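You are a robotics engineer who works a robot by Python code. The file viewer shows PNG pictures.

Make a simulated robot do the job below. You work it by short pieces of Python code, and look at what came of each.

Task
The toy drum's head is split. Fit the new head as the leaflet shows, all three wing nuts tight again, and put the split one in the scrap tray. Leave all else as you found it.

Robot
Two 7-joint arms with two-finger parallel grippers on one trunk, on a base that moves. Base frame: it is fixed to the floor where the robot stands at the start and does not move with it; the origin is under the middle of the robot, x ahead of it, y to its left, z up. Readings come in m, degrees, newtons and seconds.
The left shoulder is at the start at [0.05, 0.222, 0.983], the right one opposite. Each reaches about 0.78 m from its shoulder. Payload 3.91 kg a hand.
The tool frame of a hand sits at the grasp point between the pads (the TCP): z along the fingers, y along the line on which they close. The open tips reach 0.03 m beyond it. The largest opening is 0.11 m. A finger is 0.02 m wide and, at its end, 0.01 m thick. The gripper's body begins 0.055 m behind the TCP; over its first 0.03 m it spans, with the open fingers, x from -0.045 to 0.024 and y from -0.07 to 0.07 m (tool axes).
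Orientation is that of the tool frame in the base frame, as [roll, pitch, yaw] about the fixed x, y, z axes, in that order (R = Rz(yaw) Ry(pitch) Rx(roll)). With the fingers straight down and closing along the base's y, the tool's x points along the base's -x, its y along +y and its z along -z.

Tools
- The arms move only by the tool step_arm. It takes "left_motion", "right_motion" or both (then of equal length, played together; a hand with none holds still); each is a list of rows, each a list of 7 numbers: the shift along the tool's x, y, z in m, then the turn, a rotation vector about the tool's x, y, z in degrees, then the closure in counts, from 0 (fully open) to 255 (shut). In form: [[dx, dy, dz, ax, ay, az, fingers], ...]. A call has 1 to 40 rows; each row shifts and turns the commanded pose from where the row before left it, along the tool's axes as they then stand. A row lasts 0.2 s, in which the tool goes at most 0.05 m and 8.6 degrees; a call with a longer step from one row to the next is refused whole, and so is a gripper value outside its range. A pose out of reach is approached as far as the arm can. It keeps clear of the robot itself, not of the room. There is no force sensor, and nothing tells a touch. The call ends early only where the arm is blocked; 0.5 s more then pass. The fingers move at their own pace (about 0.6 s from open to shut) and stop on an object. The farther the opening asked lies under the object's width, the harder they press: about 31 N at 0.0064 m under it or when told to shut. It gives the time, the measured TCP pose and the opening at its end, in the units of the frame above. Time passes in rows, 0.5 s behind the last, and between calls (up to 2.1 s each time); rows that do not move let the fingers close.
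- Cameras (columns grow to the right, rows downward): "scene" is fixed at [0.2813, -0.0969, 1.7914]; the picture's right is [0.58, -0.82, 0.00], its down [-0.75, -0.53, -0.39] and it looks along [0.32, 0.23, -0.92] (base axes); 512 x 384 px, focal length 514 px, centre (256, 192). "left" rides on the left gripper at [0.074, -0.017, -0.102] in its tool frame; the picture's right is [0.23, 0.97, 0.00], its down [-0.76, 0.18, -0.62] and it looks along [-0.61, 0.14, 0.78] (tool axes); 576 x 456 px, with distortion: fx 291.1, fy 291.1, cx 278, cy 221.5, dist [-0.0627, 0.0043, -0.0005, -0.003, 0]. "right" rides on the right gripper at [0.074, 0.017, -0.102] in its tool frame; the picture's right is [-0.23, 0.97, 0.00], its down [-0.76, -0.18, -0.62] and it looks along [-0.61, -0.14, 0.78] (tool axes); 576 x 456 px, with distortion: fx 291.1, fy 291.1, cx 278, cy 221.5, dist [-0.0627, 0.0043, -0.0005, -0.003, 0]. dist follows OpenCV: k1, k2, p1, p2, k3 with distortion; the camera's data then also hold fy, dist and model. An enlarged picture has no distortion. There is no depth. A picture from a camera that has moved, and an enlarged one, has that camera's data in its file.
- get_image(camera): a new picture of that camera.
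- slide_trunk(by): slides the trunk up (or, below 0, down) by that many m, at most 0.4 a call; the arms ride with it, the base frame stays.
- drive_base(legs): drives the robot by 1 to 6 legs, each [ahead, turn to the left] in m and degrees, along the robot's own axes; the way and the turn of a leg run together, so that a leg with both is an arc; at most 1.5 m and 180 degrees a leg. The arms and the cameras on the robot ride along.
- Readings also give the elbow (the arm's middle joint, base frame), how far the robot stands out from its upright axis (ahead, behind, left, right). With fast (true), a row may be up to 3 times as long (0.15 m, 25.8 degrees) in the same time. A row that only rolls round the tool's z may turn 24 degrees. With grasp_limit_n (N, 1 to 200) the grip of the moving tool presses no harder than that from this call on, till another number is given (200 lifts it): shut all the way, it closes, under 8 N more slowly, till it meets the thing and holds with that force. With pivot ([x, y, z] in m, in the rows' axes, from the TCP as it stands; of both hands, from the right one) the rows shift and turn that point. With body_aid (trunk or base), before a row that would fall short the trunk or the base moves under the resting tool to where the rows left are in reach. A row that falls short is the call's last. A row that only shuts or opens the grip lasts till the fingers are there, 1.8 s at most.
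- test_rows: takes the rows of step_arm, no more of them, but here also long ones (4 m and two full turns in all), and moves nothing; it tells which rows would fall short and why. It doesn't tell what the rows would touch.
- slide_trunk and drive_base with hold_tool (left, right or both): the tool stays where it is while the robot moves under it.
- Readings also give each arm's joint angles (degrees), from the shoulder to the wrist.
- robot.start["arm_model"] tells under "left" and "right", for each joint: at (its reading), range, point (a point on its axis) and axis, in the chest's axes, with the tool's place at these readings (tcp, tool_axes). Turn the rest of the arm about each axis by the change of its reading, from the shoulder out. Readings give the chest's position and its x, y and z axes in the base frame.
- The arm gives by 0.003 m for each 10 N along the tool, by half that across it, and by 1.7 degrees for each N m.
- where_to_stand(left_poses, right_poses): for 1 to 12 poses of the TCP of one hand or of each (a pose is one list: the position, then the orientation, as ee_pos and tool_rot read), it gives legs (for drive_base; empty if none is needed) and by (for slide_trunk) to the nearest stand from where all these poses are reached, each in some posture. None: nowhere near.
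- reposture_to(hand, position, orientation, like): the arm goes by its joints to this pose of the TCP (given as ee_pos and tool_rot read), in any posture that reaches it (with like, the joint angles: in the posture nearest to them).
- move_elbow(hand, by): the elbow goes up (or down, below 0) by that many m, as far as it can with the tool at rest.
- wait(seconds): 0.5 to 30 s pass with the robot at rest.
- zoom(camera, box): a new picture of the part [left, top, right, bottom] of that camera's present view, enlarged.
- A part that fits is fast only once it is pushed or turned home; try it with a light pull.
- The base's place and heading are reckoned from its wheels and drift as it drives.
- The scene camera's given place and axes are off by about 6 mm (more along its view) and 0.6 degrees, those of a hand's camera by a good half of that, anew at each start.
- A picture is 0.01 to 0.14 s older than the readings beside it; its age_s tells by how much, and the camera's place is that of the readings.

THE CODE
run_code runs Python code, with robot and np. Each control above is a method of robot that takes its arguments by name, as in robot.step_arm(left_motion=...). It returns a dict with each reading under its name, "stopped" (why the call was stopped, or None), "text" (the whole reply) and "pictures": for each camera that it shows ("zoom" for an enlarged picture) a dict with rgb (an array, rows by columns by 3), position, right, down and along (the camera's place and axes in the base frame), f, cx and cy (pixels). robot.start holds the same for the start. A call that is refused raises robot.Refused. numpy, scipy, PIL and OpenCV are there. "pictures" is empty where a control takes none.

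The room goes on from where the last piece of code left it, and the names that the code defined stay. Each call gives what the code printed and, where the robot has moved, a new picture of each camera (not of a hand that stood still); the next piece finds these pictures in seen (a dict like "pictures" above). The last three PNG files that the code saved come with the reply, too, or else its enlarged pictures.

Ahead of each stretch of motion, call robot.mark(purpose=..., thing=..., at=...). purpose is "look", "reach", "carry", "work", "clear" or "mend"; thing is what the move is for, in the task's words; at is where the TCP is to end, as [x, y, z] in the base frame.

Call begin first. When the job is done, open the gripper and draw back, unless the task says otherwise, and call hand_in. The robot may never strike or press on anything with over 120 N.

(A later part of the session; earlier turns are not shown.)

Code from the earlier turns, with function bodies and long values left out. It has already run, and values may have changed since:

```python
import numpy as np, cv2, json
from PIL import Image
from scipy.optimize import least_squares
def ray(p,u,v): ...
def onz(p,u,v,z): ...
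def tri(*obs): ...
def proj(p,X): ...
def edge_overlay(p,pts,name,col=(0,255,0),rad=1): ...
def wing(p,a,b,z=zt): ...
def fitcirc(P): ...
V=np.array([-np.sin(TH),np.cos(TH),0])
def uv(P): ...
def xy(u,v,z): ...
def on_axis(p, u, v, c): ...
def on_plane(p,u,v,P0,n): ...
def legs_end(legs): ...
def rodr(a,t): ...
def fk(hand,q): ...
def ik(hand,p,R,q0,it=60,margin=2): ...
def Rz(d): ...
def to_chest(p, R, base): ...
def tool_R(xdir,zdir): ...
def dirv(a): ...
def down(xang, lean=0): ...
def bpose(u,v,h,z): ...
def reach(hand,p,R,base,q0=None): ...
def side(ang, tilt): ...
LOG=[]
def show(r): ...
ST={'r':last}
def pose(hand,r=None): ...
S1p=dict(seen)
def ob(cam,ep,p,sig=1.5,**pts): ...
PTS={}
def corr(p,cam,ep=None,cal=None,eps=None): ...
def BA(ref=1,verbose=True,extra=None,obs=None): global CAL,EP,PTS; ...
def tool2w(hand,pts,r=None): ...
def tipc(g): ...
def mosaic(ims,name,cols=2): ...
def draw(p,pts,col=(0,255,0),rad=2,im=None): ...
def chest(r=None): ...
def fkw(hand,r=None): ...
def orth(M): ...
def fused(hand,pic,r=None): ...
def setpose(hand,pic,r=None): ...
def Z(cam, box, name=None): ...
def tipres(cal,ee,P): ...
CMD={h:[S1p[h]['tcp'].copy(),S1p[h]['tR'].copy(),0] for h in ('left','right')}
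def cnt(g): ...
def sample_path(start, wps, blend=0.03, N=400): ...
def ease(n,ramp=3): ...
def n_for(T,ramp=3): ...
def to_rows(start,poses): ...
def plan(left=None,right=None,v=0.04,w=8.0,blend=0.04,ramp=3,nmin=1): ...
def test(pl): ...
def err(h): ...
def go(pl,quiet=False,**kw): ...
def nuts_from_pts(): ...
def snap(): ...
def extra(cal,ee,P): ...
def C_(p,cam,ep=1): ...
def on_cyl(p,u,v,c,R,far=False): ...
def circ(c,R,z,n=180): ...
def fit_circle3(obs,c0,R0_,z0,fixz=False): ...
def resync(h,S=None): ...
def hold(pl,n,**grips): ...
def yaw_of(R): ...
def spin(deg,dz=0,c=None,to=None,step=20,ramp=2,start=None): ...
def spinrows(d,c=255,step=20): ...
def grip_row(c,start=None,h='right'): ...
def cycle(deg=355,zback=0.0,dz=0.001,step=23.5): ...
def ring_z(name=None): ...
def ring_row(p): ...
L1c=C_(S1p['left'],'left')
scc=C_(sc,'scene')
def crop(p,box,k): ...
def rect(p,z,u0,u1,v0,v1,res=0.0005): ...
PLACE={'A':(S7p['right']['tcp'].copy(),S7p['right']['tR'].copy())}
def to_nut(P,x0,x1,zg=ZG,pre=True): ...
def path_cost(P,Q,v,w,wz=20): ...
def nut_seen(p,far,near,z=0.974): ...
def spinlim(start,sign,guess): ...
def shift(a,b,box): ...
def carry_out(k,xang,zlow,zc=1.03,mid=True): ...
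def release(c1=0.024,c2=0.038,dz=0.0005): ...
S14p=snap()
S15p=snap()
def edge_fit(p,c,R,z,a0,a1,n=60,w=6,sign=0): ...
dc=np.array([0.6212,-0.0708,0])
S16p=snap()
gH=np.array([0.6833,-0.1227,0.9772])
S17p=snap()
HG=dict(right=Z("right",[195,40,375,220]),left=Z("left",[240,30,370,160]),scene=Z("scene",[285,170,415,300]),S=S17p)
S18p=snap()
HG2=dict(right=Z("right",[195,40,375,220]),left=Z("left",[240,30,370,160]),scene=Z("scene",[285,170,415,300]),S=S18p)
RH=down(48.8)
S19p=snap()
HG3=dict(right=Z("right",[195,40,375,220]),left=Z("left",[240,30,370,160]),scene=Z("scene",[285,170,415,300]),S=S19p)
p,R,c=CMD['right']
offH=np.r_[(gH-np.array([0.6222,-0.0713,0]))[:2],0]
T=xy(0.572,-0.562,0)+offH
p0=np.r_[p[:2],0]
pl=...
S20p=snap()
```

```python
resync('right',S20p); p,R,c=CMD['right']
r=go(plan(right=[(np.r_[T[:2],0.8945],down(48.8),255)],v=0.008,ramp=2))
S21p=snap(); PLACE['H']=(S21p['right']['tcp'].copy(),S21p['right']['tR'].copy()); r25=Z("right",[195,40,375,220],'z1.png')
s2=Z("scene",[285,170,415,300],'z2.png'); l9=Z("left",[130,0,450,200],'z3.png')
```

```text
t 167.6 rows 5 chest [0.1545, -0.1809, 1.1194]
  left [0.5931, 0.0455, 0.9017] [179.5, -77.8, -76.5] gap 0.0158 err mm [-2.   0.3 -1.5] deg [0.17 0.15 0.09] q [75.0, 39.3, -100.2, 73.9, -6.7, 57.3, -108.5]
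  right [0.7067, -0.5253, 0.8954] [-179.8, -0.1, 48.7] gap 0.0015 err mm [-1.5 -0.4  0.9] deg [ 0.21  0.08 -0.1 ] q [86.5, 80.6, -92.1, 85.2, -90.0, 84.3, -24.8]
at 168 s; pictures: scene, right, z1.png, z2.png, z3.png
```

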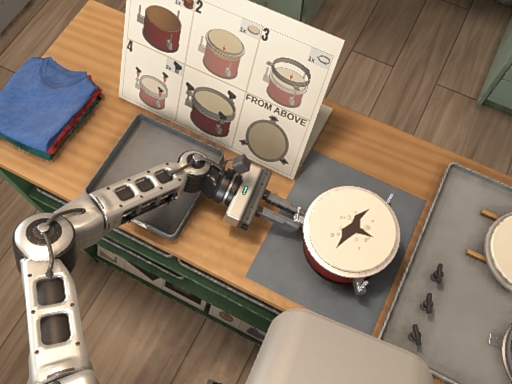

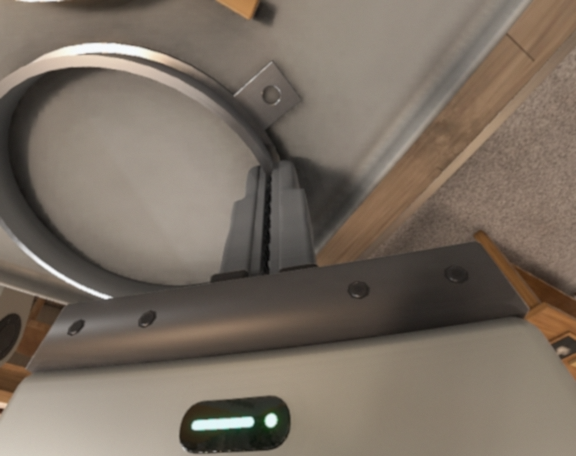

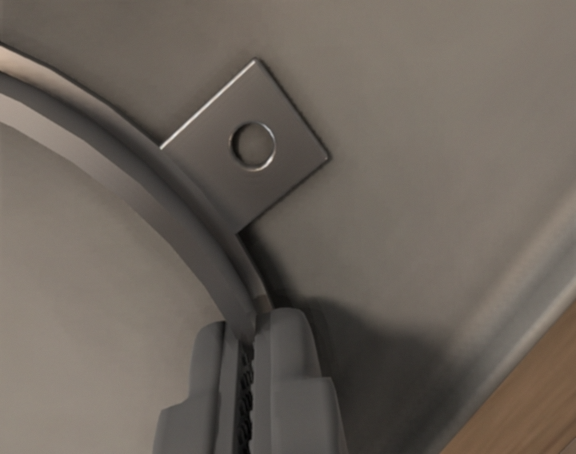

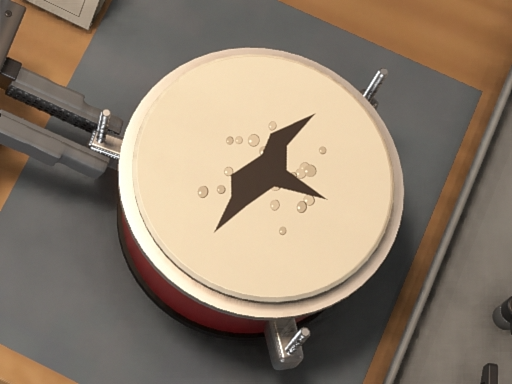

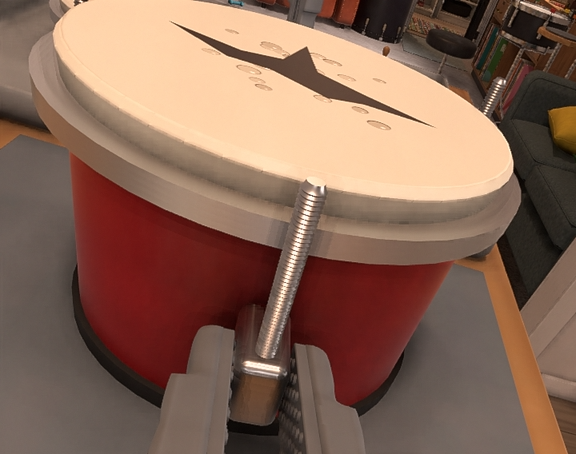

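```python
Image.fromarray(np.hstack([rect(L1c,0.851,0.42,0.72,0.05,0.4),rect(C_(S1p['scene'],'scene'),0.851,0.42,0.72,0.05,0.4)])).save('z1.png')
Image.fromarray(np.hstack([rect(L1c,0.874,0.42,0.72,0.05,0.4),rect(C_(S1p['scene'],'scene'),0.874,0.42,0.72,0.05,0.4)])).save('z2.png')
# leaflet plane: point on its right edge
print('leaflet',uv(tri((L1c,215,262),(scc,322,100))[0]), [uv(on_plane(scc,*q,xy(0,-0.018,0),V)) for q in [(293,179),(320,106),(345,39)]])
print('leg knee',[ (uv(x[0]),x[1]) for x in [tri((C_(S14p['right'],'right'),420,58),(C_(S15p['right'],'right'),474,27))]])
print('wheel on floor',[uv(onz(C_(S14p['right'],'right'),*q,z)) for q,z in [((465,24),0.07),((437,8),0.1)]], 'base',uv(np.r_[ST['r']['robot x, y, heading'][:2],0]))
Image.fromarray(cv2.resize(S14p['right']['rgb'][0:130,380:576],None,fx=4,fy=4,interpolation=cv2.INTER_CUBIC)).save('z3.png')
```

```text
leaflet [ 0.6892 -0.0373  1.1509] [array([ 0.6794, -0.018 ,  0.8683]), array([ 0.7788, -0.018 ,  0.9928]), array([ 0.859 , -0.018 ,  1.0892])]
leg knee [(array([ 0.2394, -0.0768,  0.394 ]), [0.0017, 0.0017])]
wheel on floor [array([-0.0209, -0.0326,  0.07  ]), array([ 0.0731, -0.1087,  0.1   ])] base [ 0.1314 -0.2006  0.    ]
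at 168 s; pictures: z1.png, z2.png, z3.png
```

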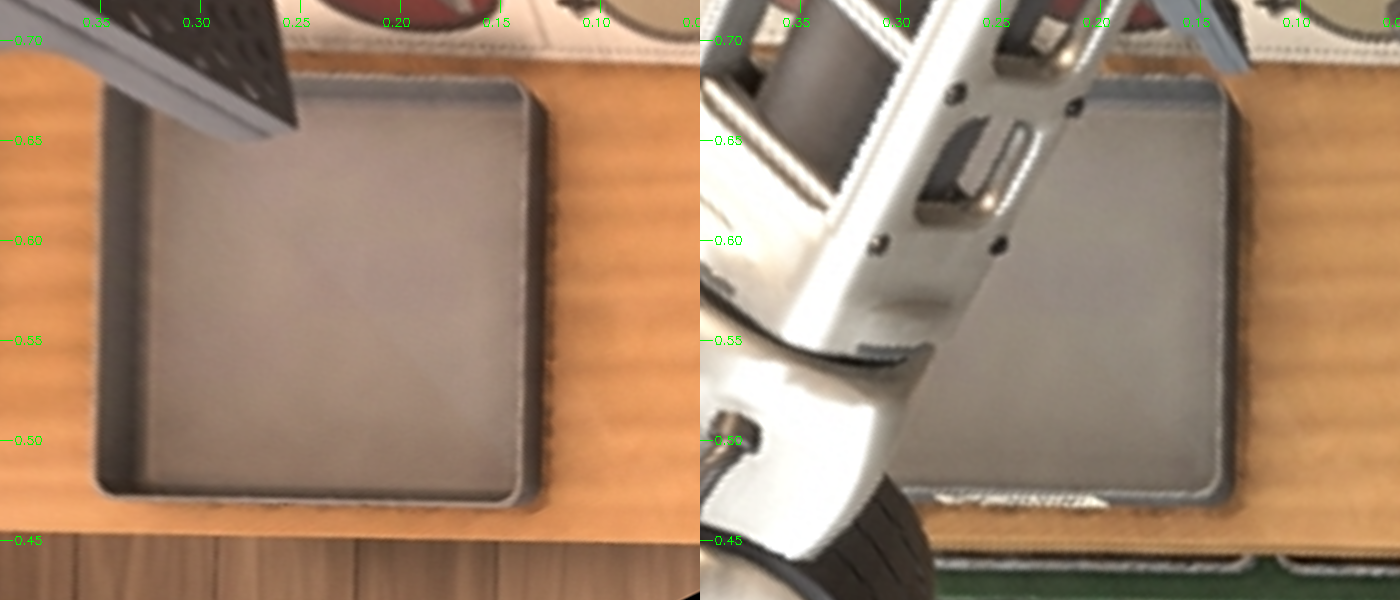

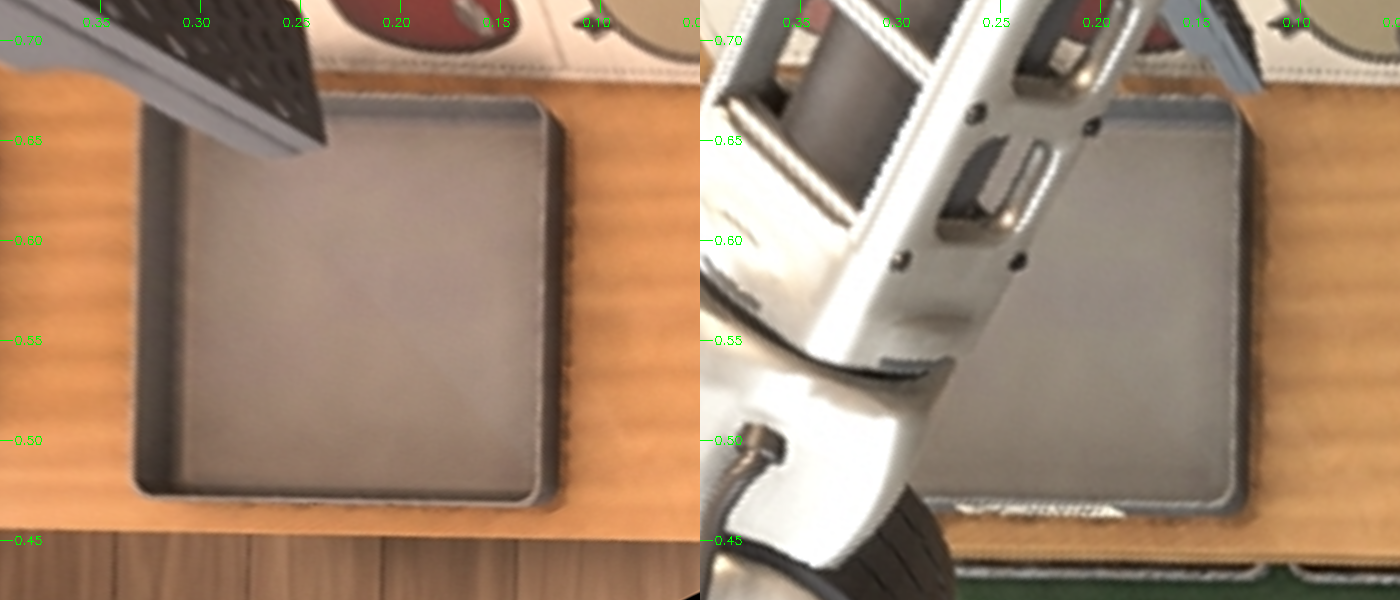

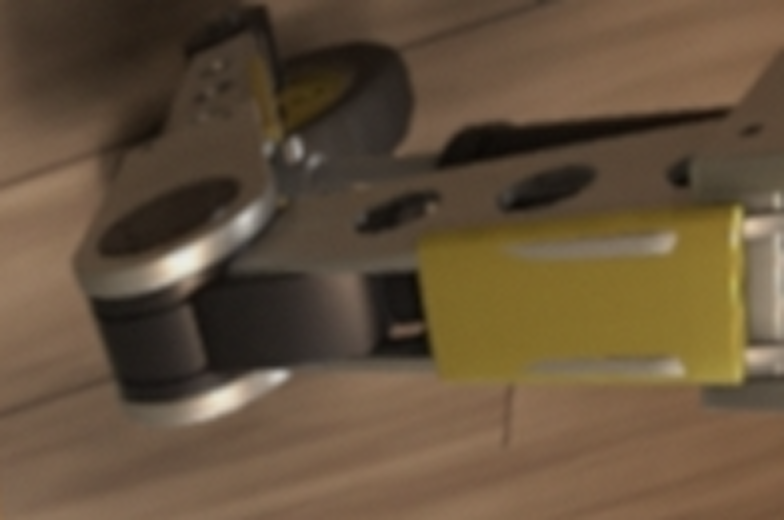

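```python
s2c=C_(s2,'scene'); l9c=C_(l9,'left')
print('rim top',fit_circle3([(s2c,[(248,48),(160,80),(119,180),(404,190),(350,85),(385,250)]),(l9c,[(30,55),(100,152),(200,196),(400,237),(500,215),(521,185)])],dc,0.084,0.936))
print('rim bot',fit_circle3([(s2c,[(160,280),(250,318),(330,305)]),(l9c,[(70,155),(150,203),(260,244),(400,265),(490,250)])],dc,0.084,0.930))
LEAN=3.0
def head_pose(c,a,rad,lean=LEAN):
    # c: centre of the head at fingertip height; a: heading of the left hand; rad: distance of the fingertips' middle from the centre
    d=dirv(a); RLh=down(a+180,-lean); RRh=down(a+180,lean)
    return (np.array(c)+d*rad-RLh[:,2]*0.03,RLh),(np.array(c)-d*rad-RRh[:,2]*0.03,RRh)
HC=np.array([0.6213,-0.0708,0.9275]); aA=103.2
(pl_,Rl_),(pr_,Rr_)=head_pose(HC,aA,0.099)
print(pl_,Rl_[:,2],pr_,Rr_[:,2])
resync('right',S21p); resync('left',S21p)
G0=cnt(0.056)
pL,RLc,_=CMD['left']; pR,RRc,_=CMD['right']
def tip_pose(tip,R): return np.array(tip)-R[:,2]*0.03
d=dirv(aA); c0=np.r_[HC[:2],0]
left=[(tip_pose(c0+d*0.108+[0,0,0.903],side(aA,16)),side(aA,16),G0),(tip_pose(c0+d*0.112+[0,0,0.925],side(aA,50)),side(aA,50),G0),(tip_pose(c0+d*0.106+[0,0,0.932],side(aA,80)),side(aA,80),G0),(pl_,Rl_,G0)]
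p0=np.r_[pR[:2],0]; P=np.r_[pr_[:2],0]
right=[(pR+[0,0,0.03],RRc,cnt(0.022)),(p0+0.15*(P-p0)+[0,0,0.98],down(20),cnt(0.035)),(p0+0.8*(P-p0)+[0,0,1.0],down(-60),G0),(P-d*0.008+[0,0,0.985],Rr_,G0),(pr_,Rr_,G0)]
pl=plan(left=left,right=right,w=8,blend=0.03)
pl['left']=[(pL,RLc,cnt(0.04))]+pl['left']; pl['right']=[(pR,RRc,cnt(0.02))]+pl['right']
CMD['left'][2]=cnt(0.04);CMD['right'][2]=cnt(0.02)
pl=plan(left=left,right=right,w=8,blend=0.03)
pl['left']=[(pL,RLc,cnt(0.04))]+pl['left']; pl['right']=[(pR,RRc,cnt(0.02))]+pl['right']
print(len(pl['right']),test(pl))
```

```text
rim top (array([ 0.6223, -0.0709,  0.0837,  0.9361]), array([-0.4,  0.3,  0.4,  1.3, -0.6, -0.7, -1.1,  1.7,  0.4, -0.9, -2. ,
        1.6]))
rim bot (array([ 0.621 , -0.0689,  0.0855,  0.9313]), array([ 0.5, -0.5,  0.3, -0.1, -0.1,  0.3, -0.1, -0.3]))
[0.5983 0.0271 0.9575] [ 0.012  -0.051  -0.9986] [ 0.6443 -0.1687  0.9575] [-0.012   0.051  -0.9986]
21 every row is in reach
at 168 s; pictures: scene
```

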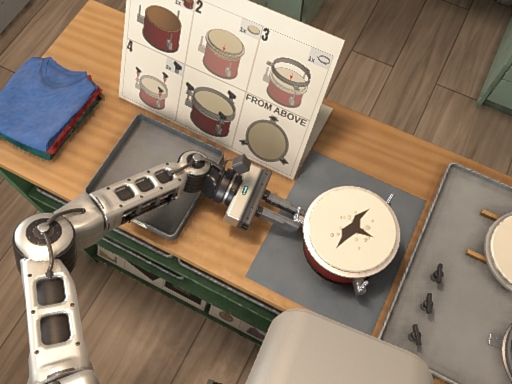

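```python
robot.mark(purpose="reach",thing="split head, between both hands",at=pr_.round(3).tolist())
r=go(pl)
S22p=snap(); r26=Z("right",[170,70,390,260],'z1.png'); l10=Z("left",[170,70,390,260],'z2.png'); s3=Z("scene",[275,160,425,310],'z3.png')
```

```text
t 172.5 rows 21 chest [0.1561, -0.1806, 1.1215]
  left [0.599, 0.0267, 0.9582] [179.9, -3.2, -76.9] gap 0.0558 err mm [ 0.7 -0.4  0.7] deg [-0.22  0.05 -0.11] q [118.8, 11.0, -128.4, 81.9, -51.9, 64.0, -44.1]
  right [0.6442, -0.1677, 0.9565] [179.9, 3.0, -76.8] gap 0.0565 err mm [-0.1  1.  -1. ] deg [-0.02  0.1   0.01] q [94.5, 38.9, -91.2, 96.7, -85.1, 88.6, 154.0]
at 172 s; pictures: scene, right, left, z1.png, z2.png, z3.png
```

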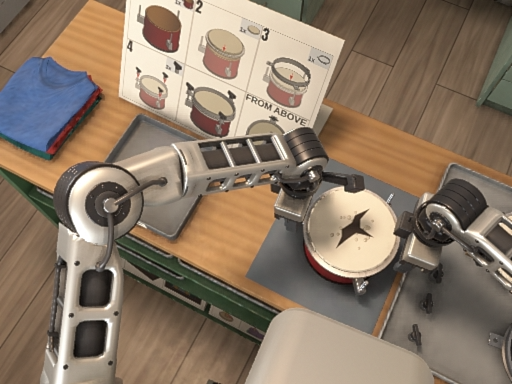

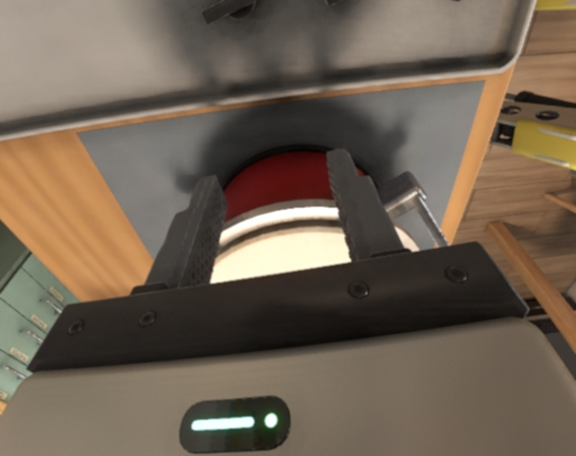

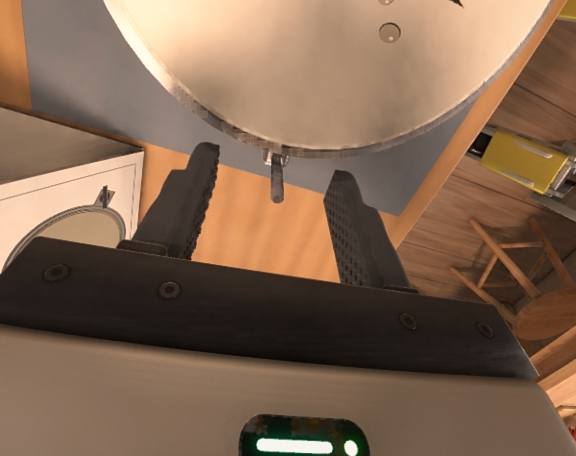

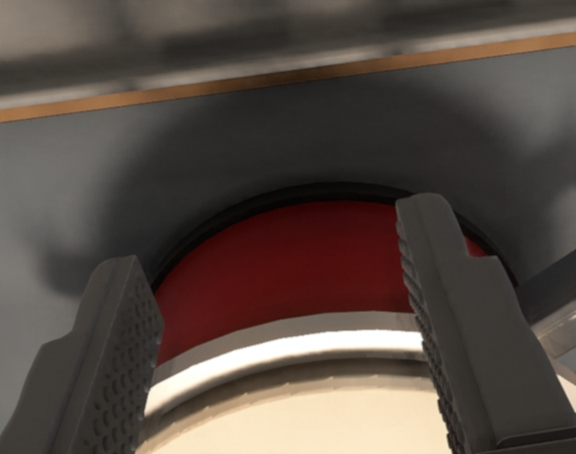

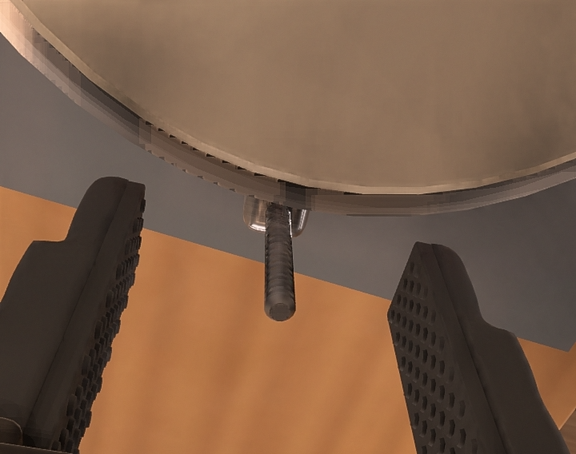

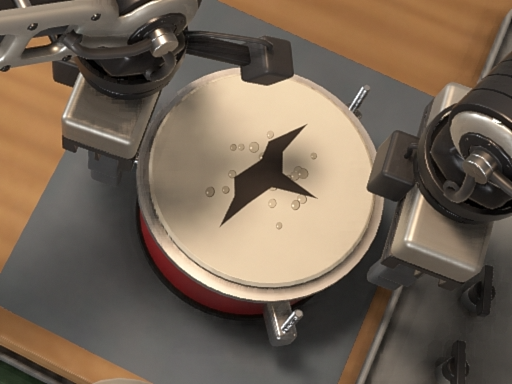

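```python
def circ_fixed(p,pts,R,z,c0):
    P=np.array([onz(p,*q,z)[:2] for q in pts]); s=least_squares(lambda c:(np.linalg.norm(P-c,axis=1)-R)*1000,np.array(c0[:2]),x_scale=0.001); return s.x,s.fun.round(1)
def radial_edge(p,c,R,z,angs,w=0.003,pol=0,blur=0.8):
    # strongest edge across the circle, returns image points
    g=cv2.GaussianBlur(p['rgb'].astype(np.float32),(0,0),blur); out=[]
    for a in angs:
        rs=np.linspace(R-w,R+w,61); P=np.c_[c[0]+rs*np.cos(np.radians(a)),c[1]+rs*np.sin(np.radians(a)),np.full(61,z)]
        m=proj(p,P).astype(np.float32)
        if m.min()<1 or m[:,0].max()>g.shape[1]-2 or m[:,1].max()>g.shape[0]-2: continue
        v=cv2.remap(g,m[None,:,0],m[None,:,1],cv2.INTER_LINEAR)[0]; d=v[4:]-v[:-4]
        s=np.linalg.norm(d,axis=1) if pol==0 else pol*d.sum(1)
        k=np.argmax(s)+2; out.append(tuple(m[k]))
    return out
r26c=C_(r26,'right'); l10c=C_(l10,'left')
pr=radial_edge(r26c,HC,0.084,0.930,np.arange(-92,-62,3)); pL_=radial_edge(l10c,HC,0.084,0.936,np.r_[np.arange(65,96,3),np.arange(112,140,3)],w=0.0025)
print('right',circ_fixed(r26c,pr,0.084,0.930,HC),'left',circ_fixed(l10c,pL_,0.084,0.936,HC))
im1=np.ascontiguousarray(r26['rgb']).copy(); im2=np.ascontiguousarray(l10['rgb']).copy()
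for q in pr: cv2.circle(im1,(int(q[0]),int(q[1])),2,(0,255,0),-1)
for q in pL_: cv2.circle(im2,(int(q[0]),int(q[1])),2,(0,255,0),-1)
mosaic([im1,im2],'z1.png')
print('studA',onz(l10c,280,311,0.9525))
for h in('left','right'): t=S22p[h]['tcp']+S22p[h]['tR'][:,2]*0.03; print(h,t,(t-HC)@dirv(aA),(t-HC)@dirv(aA+90))
```

```text
right (array([ 0.611 , -0.0723]), array([ 1.1,  1.7, -2.9, -2.3,  3.4, -1.2, -0.7, -0.2,  0.3,  0.8])) left (array([ 0.6211, -0.0721]), array([ 0.9,  0.8,  0.7,  0.8, -0.7, -0.6, -0.8, -1. , -0.9, -1. ,  0.7,
        0.4,  0.3,  0.3,  0.2,  0.1,  0.2,  0. ,  0.1, -0.1, -0. ]))
studA [0.5992 0.0233 0.9525]
left [0.5998 0.0243 0.9277] 0.09752968675225704 -0.0008084342093065564
right [ 0.6437 -0.1668  0.9265] -0.09853718868677248 0.00010937630399422751
at 172 s; pictures: z1.png
```

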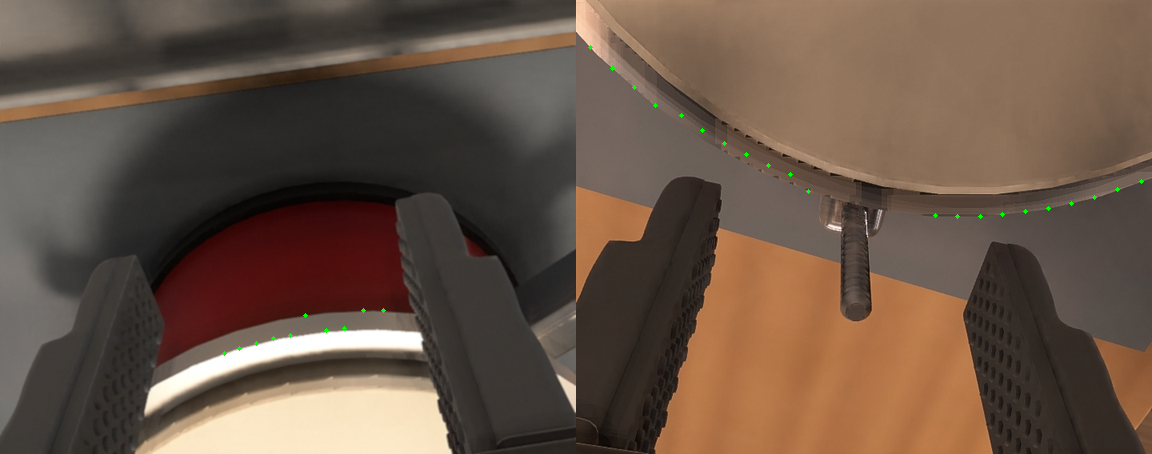

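```python
print([ (onz(r26c,*q,0.930)-HC)@dirv(aA+180) for q in [(305,315),(325,313)]],[ (onz(r26c,*q,0.936)-HC)@dirv(aA+180) for q in [(305,334),(325,331)]])
resync('left',S22p); resync('right',S22p)
HC=np.array([0.6214,-0.0716,0.9272]); G1=cnt(0.04); RAD=0.087
def both(wps,**kw):
    L=[];R_=[]
    for c,a,rad,g in wps:
        (pl_,Rl_),(pr_,Rr_)=head_pose(c,a,rad); L.append((pl_,Rl_,g)); R_.append((pr_,Rr_,g))
    return L,R_
def sep():
    t=[pose(h)[0]+pose(h)[1][:,2]*0.03 for h in('left','right')]; print('tips',t[0],t[1],'half dist',np.linalg.norm((t[0]-t[1])[:2])/2,'mid',(t[0]+t[1])/2)
L,R_=both([(HC,aA,RAD,G1)])
pl=plan(left=L,right=R_,v=0.004,ramp=2); print(len(pl['left']),test(pl))
robot.mark(purpose="reach",thing="split head: take its rim between both hands",at=R_[0][0].round(3).tolist())
r=go(pl); sep()
S23p=snap(); r27=Z("right",[170,70,390,260]); l11=Z("left",[170,70,390,260]); mosaic([r27['rgb'],l11['rgb']],'z1.png')
```

```text
[np.float64(0.08635652499342623), np.float64(0.08583677352674234)] [np.float64(0.08567933610113872), np.float64(0.08546743479957382)]
5 every row is in reach
t 174.4 rows 5 chest [0.156, -0.1806, 1.1216]
  left [0.6004, 0.0176, 0.9582] [179.6, -2.5, -76.8] gap 0.0402 err mm [-0.8  3.   1. ] deg [ 0.4   0.5  -0.02] q [118.5, 9.3, -128.0, 80.8, -51.7, 64.9, -43.0]
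  right [0.6416, -0.1584, 0.9563] [-179.9, 2.4, -76.7] gap 0.0411 err mm [-0.  -0.6 -0.9] deg [-0.56 -0.23  0.1 ] q [94.5, 37.3, -91.2, 96.1, -85.3, 88.9, 155.1]
tips [0.6005 0.0163 0.9282] [ 0.6414 -0.1572  0.9263] half dist 0.08909656404275966 mid [ 0.6209 -0.0704  0.9273]
at 174 s; pictures: scene, right, left, z1.png
```

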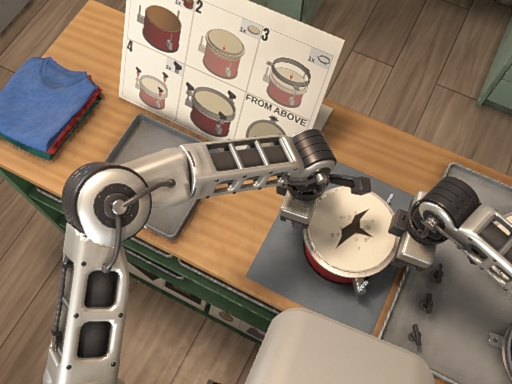

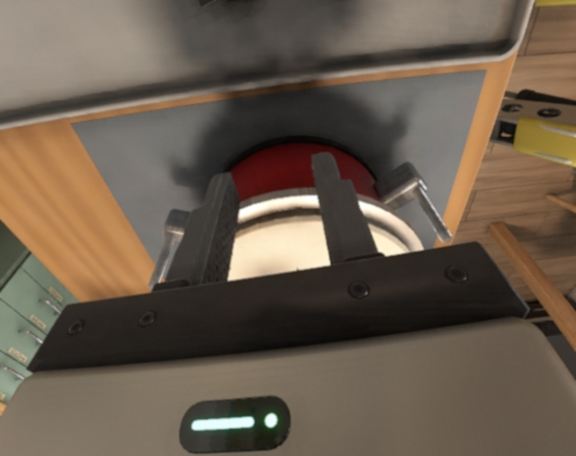

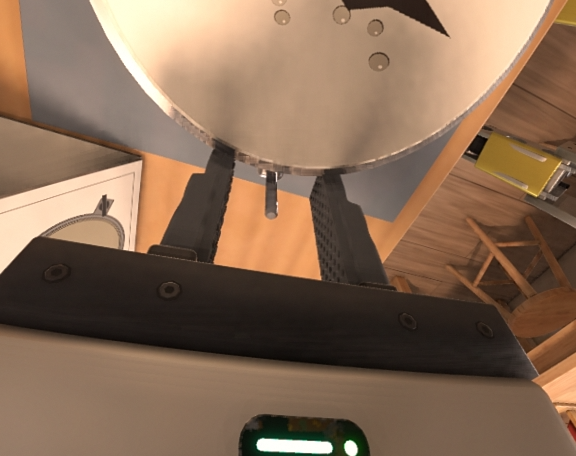

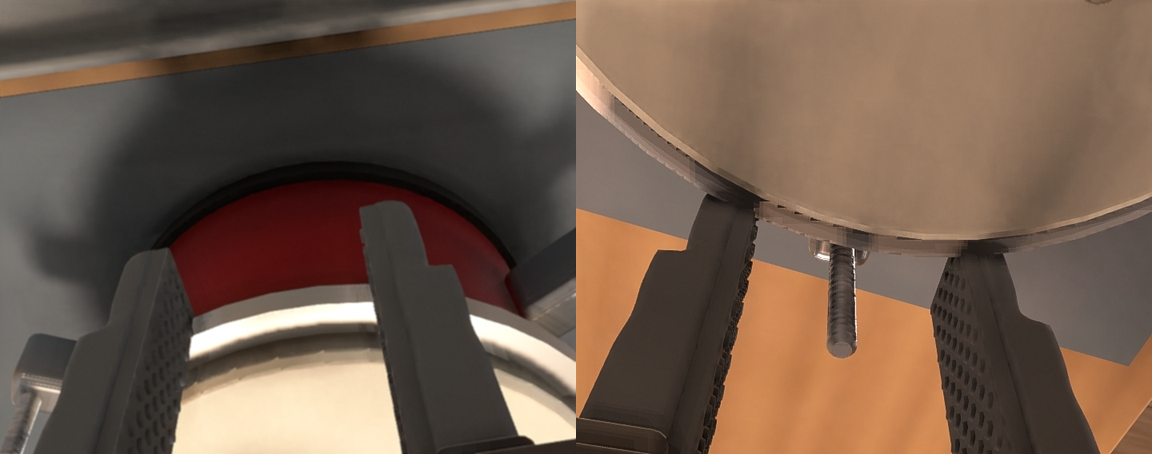

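```python
RAD=0.086; HC=np.array([0.6212,-0.0710,0.9272])
L,R_=both([(HC+[0,0,0.022],aA,RAD,G1)])
pl=plan(left=L,right=R_,v=0.006,ramp=3)
robot.mark(purpose="carry",thing="split head: lift it off the shell",at=R_[0][0].round(3).tolist())
r=go(pl); sep()
S24p=snap(); r28=Z("right",[170,70,390,260]); l12=Z("left",[170,70,390,260]); mosaic([r28['rgb'],l12['rgb']],'z1.png'); s4=Z("scene",[275,160,425,310],'z3.png')
```

```text
t 176.1 rows 7 chest [0.1561, -0.1806, 1.1215]
  left [0.5992, 0.0174, 0.977] [179.5, -2.1, -76.6] gap 0.0402 err mm [-2.   3.1 -2.2] deg [0.76 0.69 0.18] q [120.1, 9.6, -126.8, 80.1, -50.8, 67.7, -43.4]
  right [0.6419, -0.1592, 0.9773] [-180.0, 2.2, -76.8] gap 0.041 err mm [ 0.7 -2.9 -1.9] deg [-0.78 -0.18  0.  ] q [96.5, 36.8, -90.1, 95.4, -83.6, 91.3, 155.0]
tips [0.5992 0.0163 0.947 ] [ 0.6416 -0.1581  0.9473] half dist 0.08971955022069751 mid [ 0.6204 -0.0709  0.9472]
at 176 s; pictures: scene, right, left, z1.png, z3.png
```

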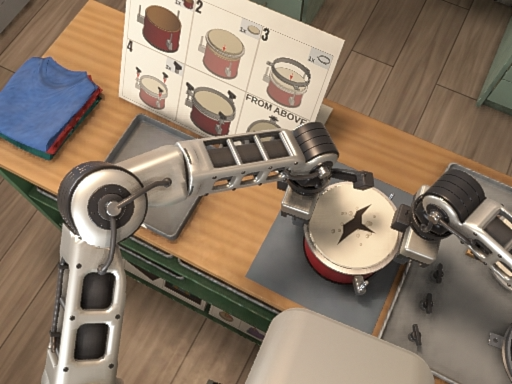

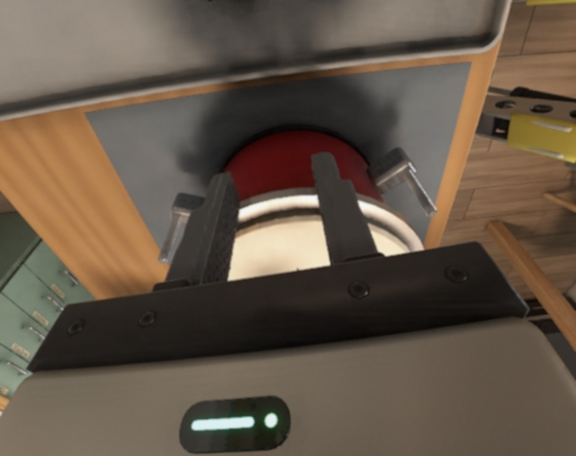

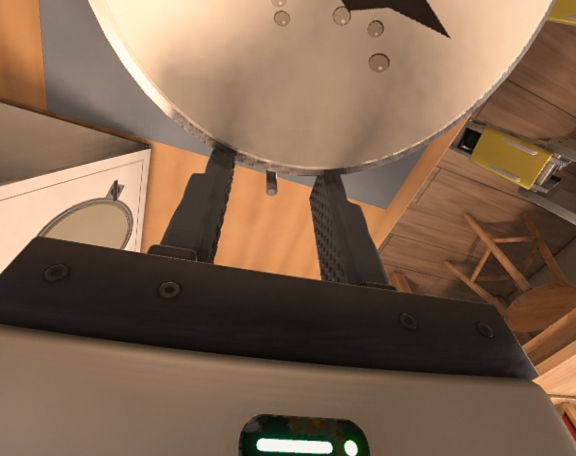

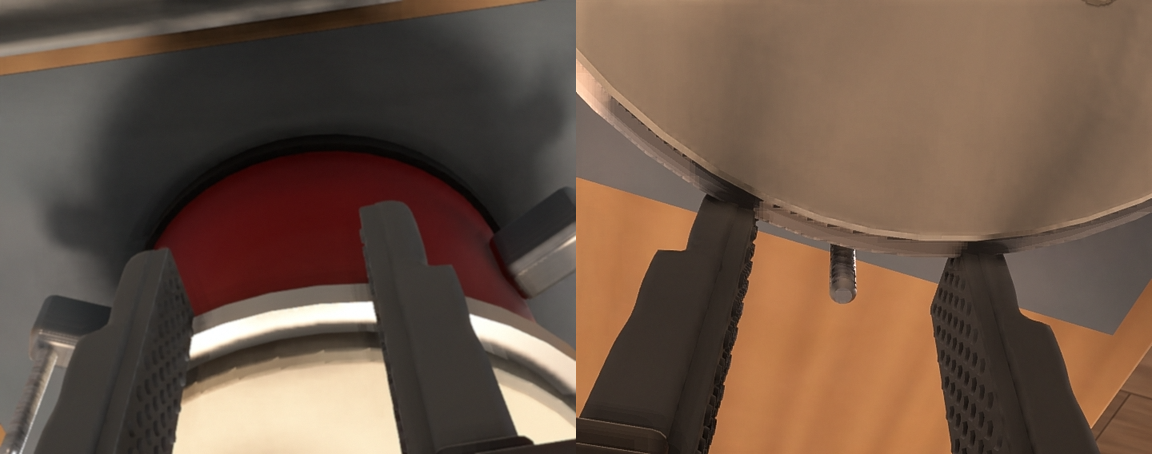

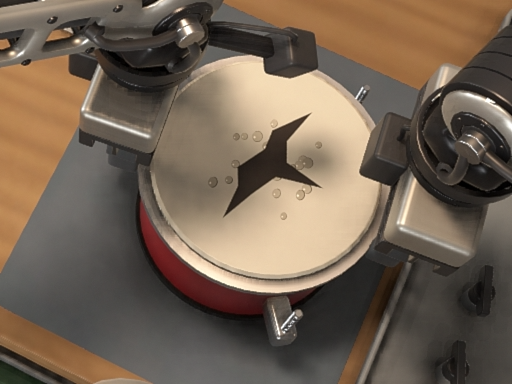

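```python
G2=cnt(0.02)
L,R_=both([(HC+[0,0,0.04],aA,RAD,G2),(HC+[0,0,0.065],109.3,RAD,G2)])
CMD['left'][2]=CMD['right'][2]=G2
pl=plan(left=L,right=R_,v=0.012,w=3,ramp=3,blend=0.02); print(len(pl['left']),test(pl))
robot.mark(purpose="carry",thing="split head to the scrap tray",at=(xy(0.567,0.226,0.89)-dirv(143)*0.09).round(3).tolist())
r=go(pl,grasp_limit_n=8); sep()
S25p=snap(); r29=Z("right",[170,70,390,260]); l13=Z("left",[170,70,390,260]); mosaic([r29['rgb'],l13['rgb']],'z1.png')
```

```text
7 every row is in reach
t 178.3 rows 7 chest [0.1561, -0.1806, 1.1219]
  left [0.5909, 0.0177, 1.0221] [-180.0, -1.5, -70.6] gap 0.0213 err mm [-1.4  6.1 -0.1] deg [1.42 0.5  0.1 ] q [126.2, 10.0, -126.5, 81.3, -47.2, 71.1, -37.9]
  right [0.6512, -0.159, 1.0206] [180.0, 2.0, -71.1] gap 0.0217 err mm [ 1.1 -5.4 -1.6] deg [-0.94 -0.33 -0.4 ] q [100.1, 35.1, -87.4, 90.6, -80.4, 96.5, 146.9]
tips [0.5912 0.017  0.9921] [ 0.6509 -0.158   0.9906] half dist 0.0924366708409834 mid [ 0.621  -0.0705  0.9914]
at 178 s; pictures: scene, right, left, z1.png
```

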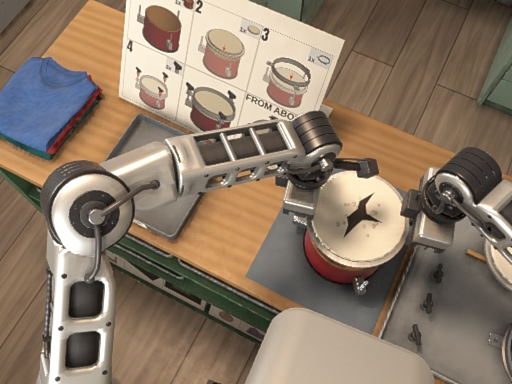

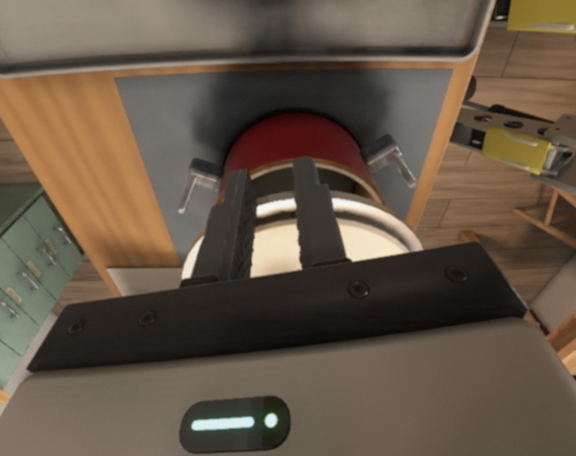

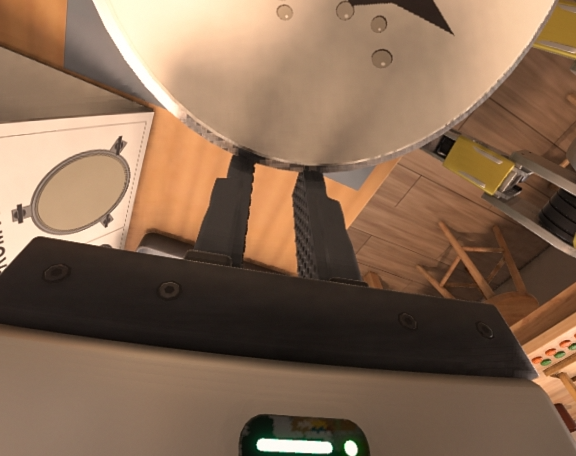

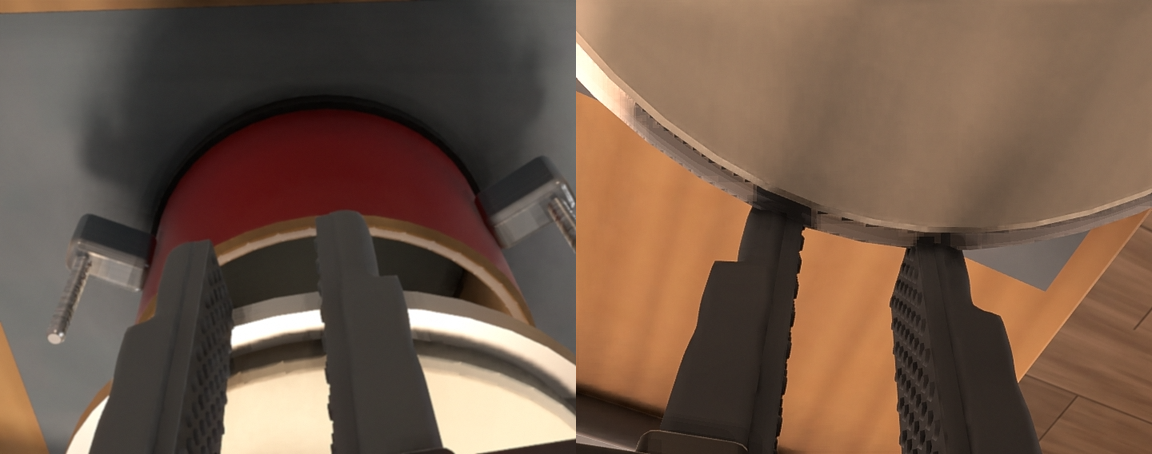

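```python
def drive(legs,**kw):
    r0=ST['r']; c0,B0=chest(r0); h0=np.degrees(np.arctan2(B0[1,0],B0[0,0]))
    r=robot.drive_base(legs=legs,**kw); ST['r']=r; LOG.append({k:v for k,v in r.items() if k!='pictures'})
    c1,B1=chest(r); h1=np.degrees(np.arctan2(B1[1,0],B1[0,0])); D=Rz(h1-h0)
    for h in CMD: CMD[h][0]=c1+D@(CMD[h][0]-c0); CMD[h][1]=D@CMD[h][1]
    print('t',r['t'],r['stopped'],'base',r['robot x, y, heading'],uv(np.r_[r['robot x, y, heading'][:2],0]),'chest',c1,round(h1,2),'out',r['stands out'])
    for h in CMD: e=err(h); print(' ',h,r[h+'_ee_pos'],r[h+'_tool_rot'],'gap',r[h+'_finger_gap'],'err',e[0].round(1),e[1].round(2))
    return r
r=drive([[0.015,33.8]]); sep()
S26p=snap()
```

```text
t 185.9 None base [0.1674, -0.1755, 53.3] [ 0.1403 -0.1978  0.    ] chest [ 0.1676 -0.172   1.1209] 53.54 out [0.533, 0.293, 0.33, 0.439]
  left [0.4175, 0.2373, 1.0205] [179.8, -2.0, -36.5] gap 0.0212 err [-3.5  5.6 -0.7] [0.44 0.92 0.09]
  right [0.5665, 0.1246, 1.0214] [179.8, 2.1, -37.0] gap 0.0217 err [ 4.9 -2.7  0.2] [-0.7  -0.6  -0.39]
tips [0.4183 0.2366 0.9905] [0.5656 0.1252 0.9914] half dist 0.09233720458080044 mid [0.4919 0.1809 0.991 ]
at 186 s; pictures: scene, right, left
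```

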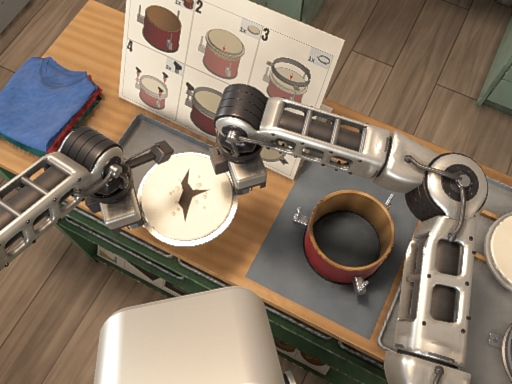

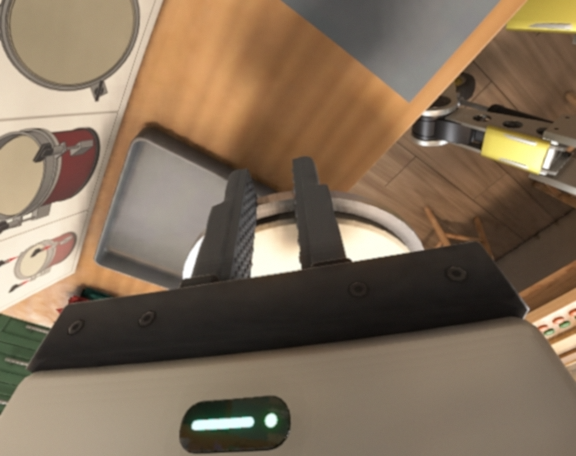

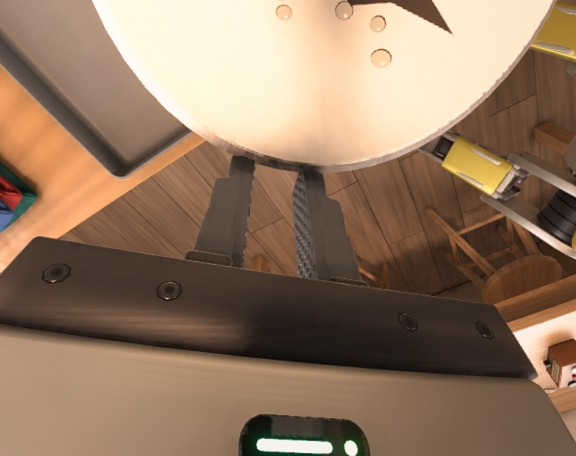

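```python
Rc=corr(S26p['right'],'right'); Lc=corr(S26p['left'],'left')
Image.fromarray(np.hstack([rect(Lc,0.874,0.42,0.72,0.05,0.4),rect(Rc,0.874,0.42,0.72,0.05,0.4)])).save('z1.png')
Image.fromarray(np.hstack([rect(Lc,0.852,0.42,0.72,0.05,0.4),rect(Rc,0.852,0.42,0.72,0.05,0.4)])).save('z2.png')
print('mat corner',onz(Rc,409,101,0.8506),PTS['mnl'])
s5=Z("scene",[290,170,410,300],'z3.png')
```

```text
mat corner [0.4668 0.0478 0.8506] [0.4662 0.0477 0.8506]
at 186 s; pictures: z1.png, z2.png, z3.png
```

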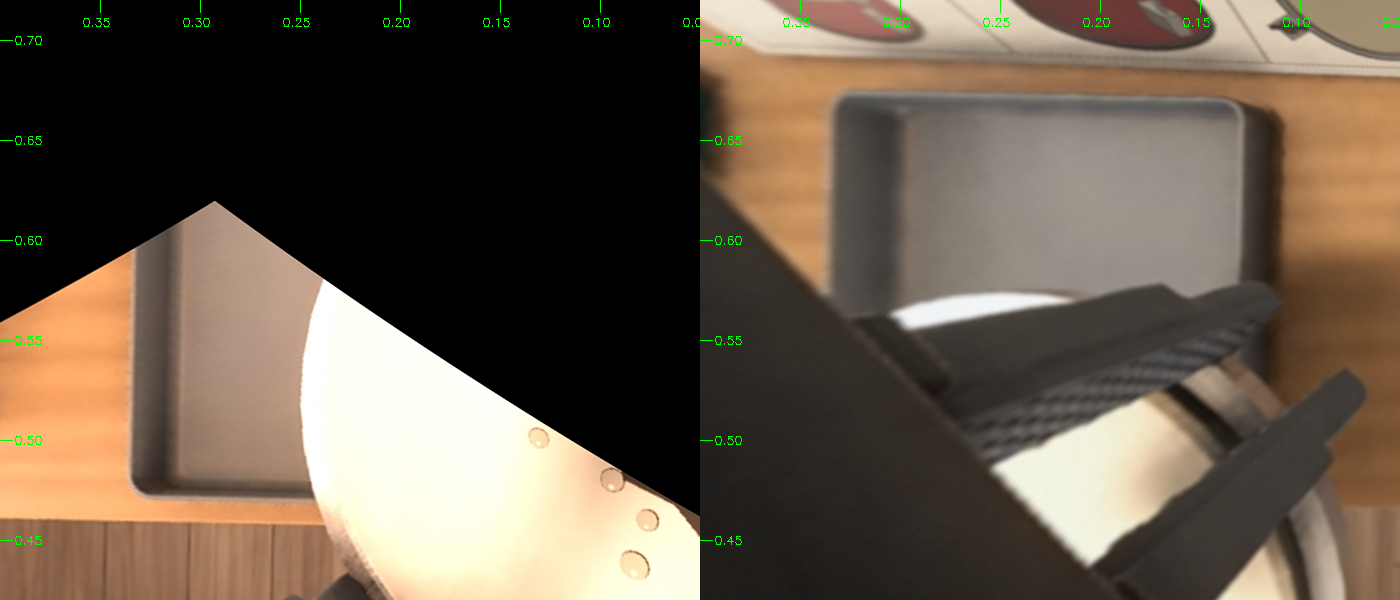

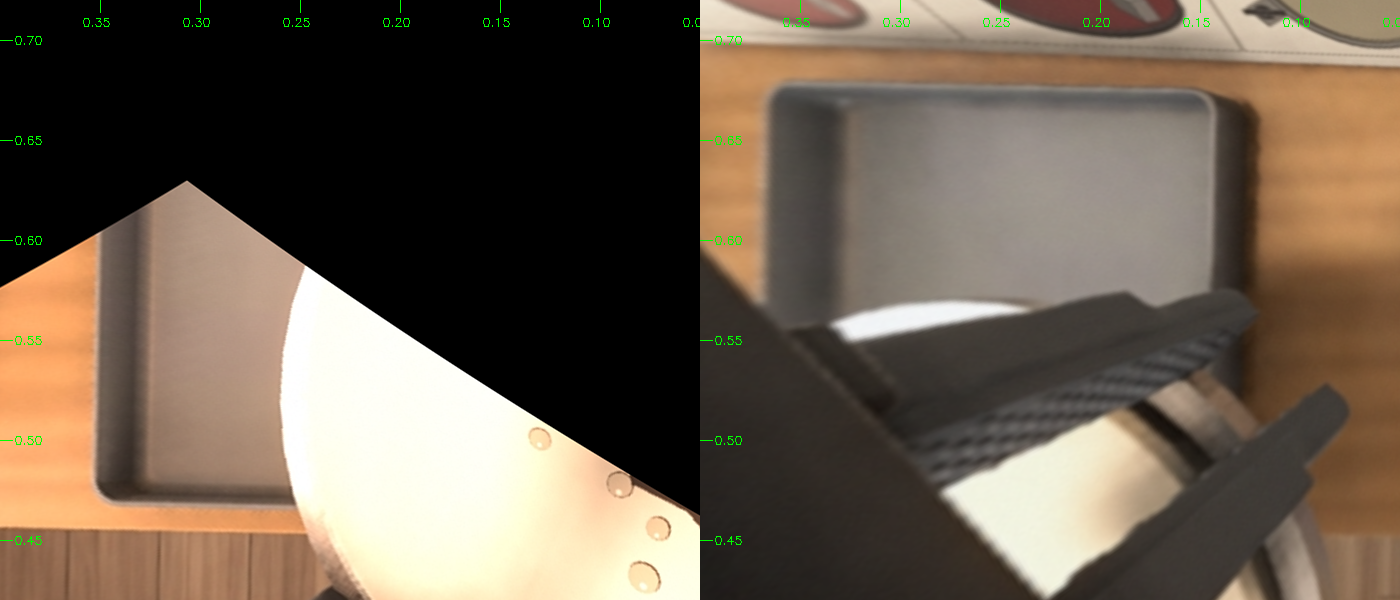

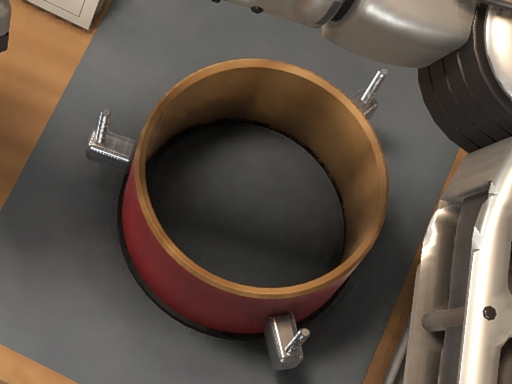

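```python
def cur_head():
    t=[CMD[h][0]+CMD[h][1][:,2]*0.03 for h in('left','right')]; d=t[0]-t[1]
    return (t[0]+t[1])/2,np.degrees(np.arctan2(d[1],d[0])),np.linalg.norm(d[:2])/2
c,a,rad=cur_head(); print(c,a,rad)
SC=xy(0.5705,0.2305,0)
c0=np.r_[c[:2],0]
L,R_=both([(c0+0.8*(SC-c0)+[0,0,0.945],a,0.087,G2),(SC+[0,0,0.905],a,0.087,G2),(SC+[0,0,0.8565],a,0.087,G2)])
pl=plan(left=L,right=R_,v=0.016,ramp=5,blend=0.04); print(len(pl['left']),test(pl))
```

```text
[0.4913 0.1795 0.9912] 143.39701048275933 0.08600000000000001
19 every row is in reach
at 186 s; pictures: scene
```

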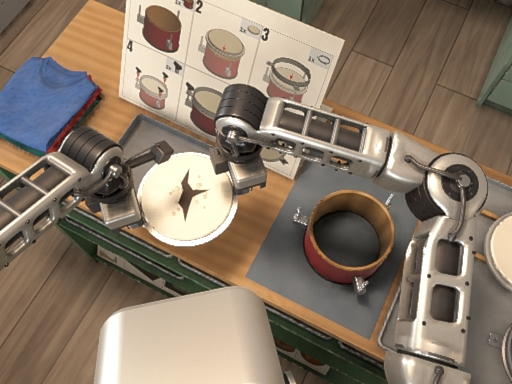

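```python
print(ST['r']['right_elbow'],ST['r']['left_elbow'])
r=go(pl); sep(); print(r['right_elbow'])
S27p=snap(); r30=Z("right",[170,70,390,260]); l14=Z("left",[170,70,390,260]); mosaic([r30['rgb'],l14['rgb']],'z1.png')
```

```text
[0.6497, -0.1572, 1.167] [0.1357, 0.2199, 1.287]
t 190.4 rows 19 chest [0.1668, -0.1714, 1.1191]
  left [0.4563, 0.3657, 0.8868] [180.0, -2.3, -36.5] gap 0.021 err mm [-3.8  2.4  0.3] deg [0.42 0.56 0.1 ] q [95.5, 0.7, -125.7, 34.2, -54.4, 74.8, -63.1]
  right [0.6075, 0.2556, 0.8868] [179.9, 2.4, -36.9] gap 0.0212 err mm [ 5.1 -2.   0.3] deg [-0.44 -0.42 -0.29] q [86.3, 6.1, -92.4, 36.2, -87.8, 84.3, 120.4]
tips [0.4573 0.365  0.8568] [0.6065 0.2563 0.8568] half dist 0.09228890797791087 mid [0.5319 0.3106 0.8568]
[0.5613, -0.0316, 1.1007]
at 190 s; pictures: scene, right, left, z1.png
```

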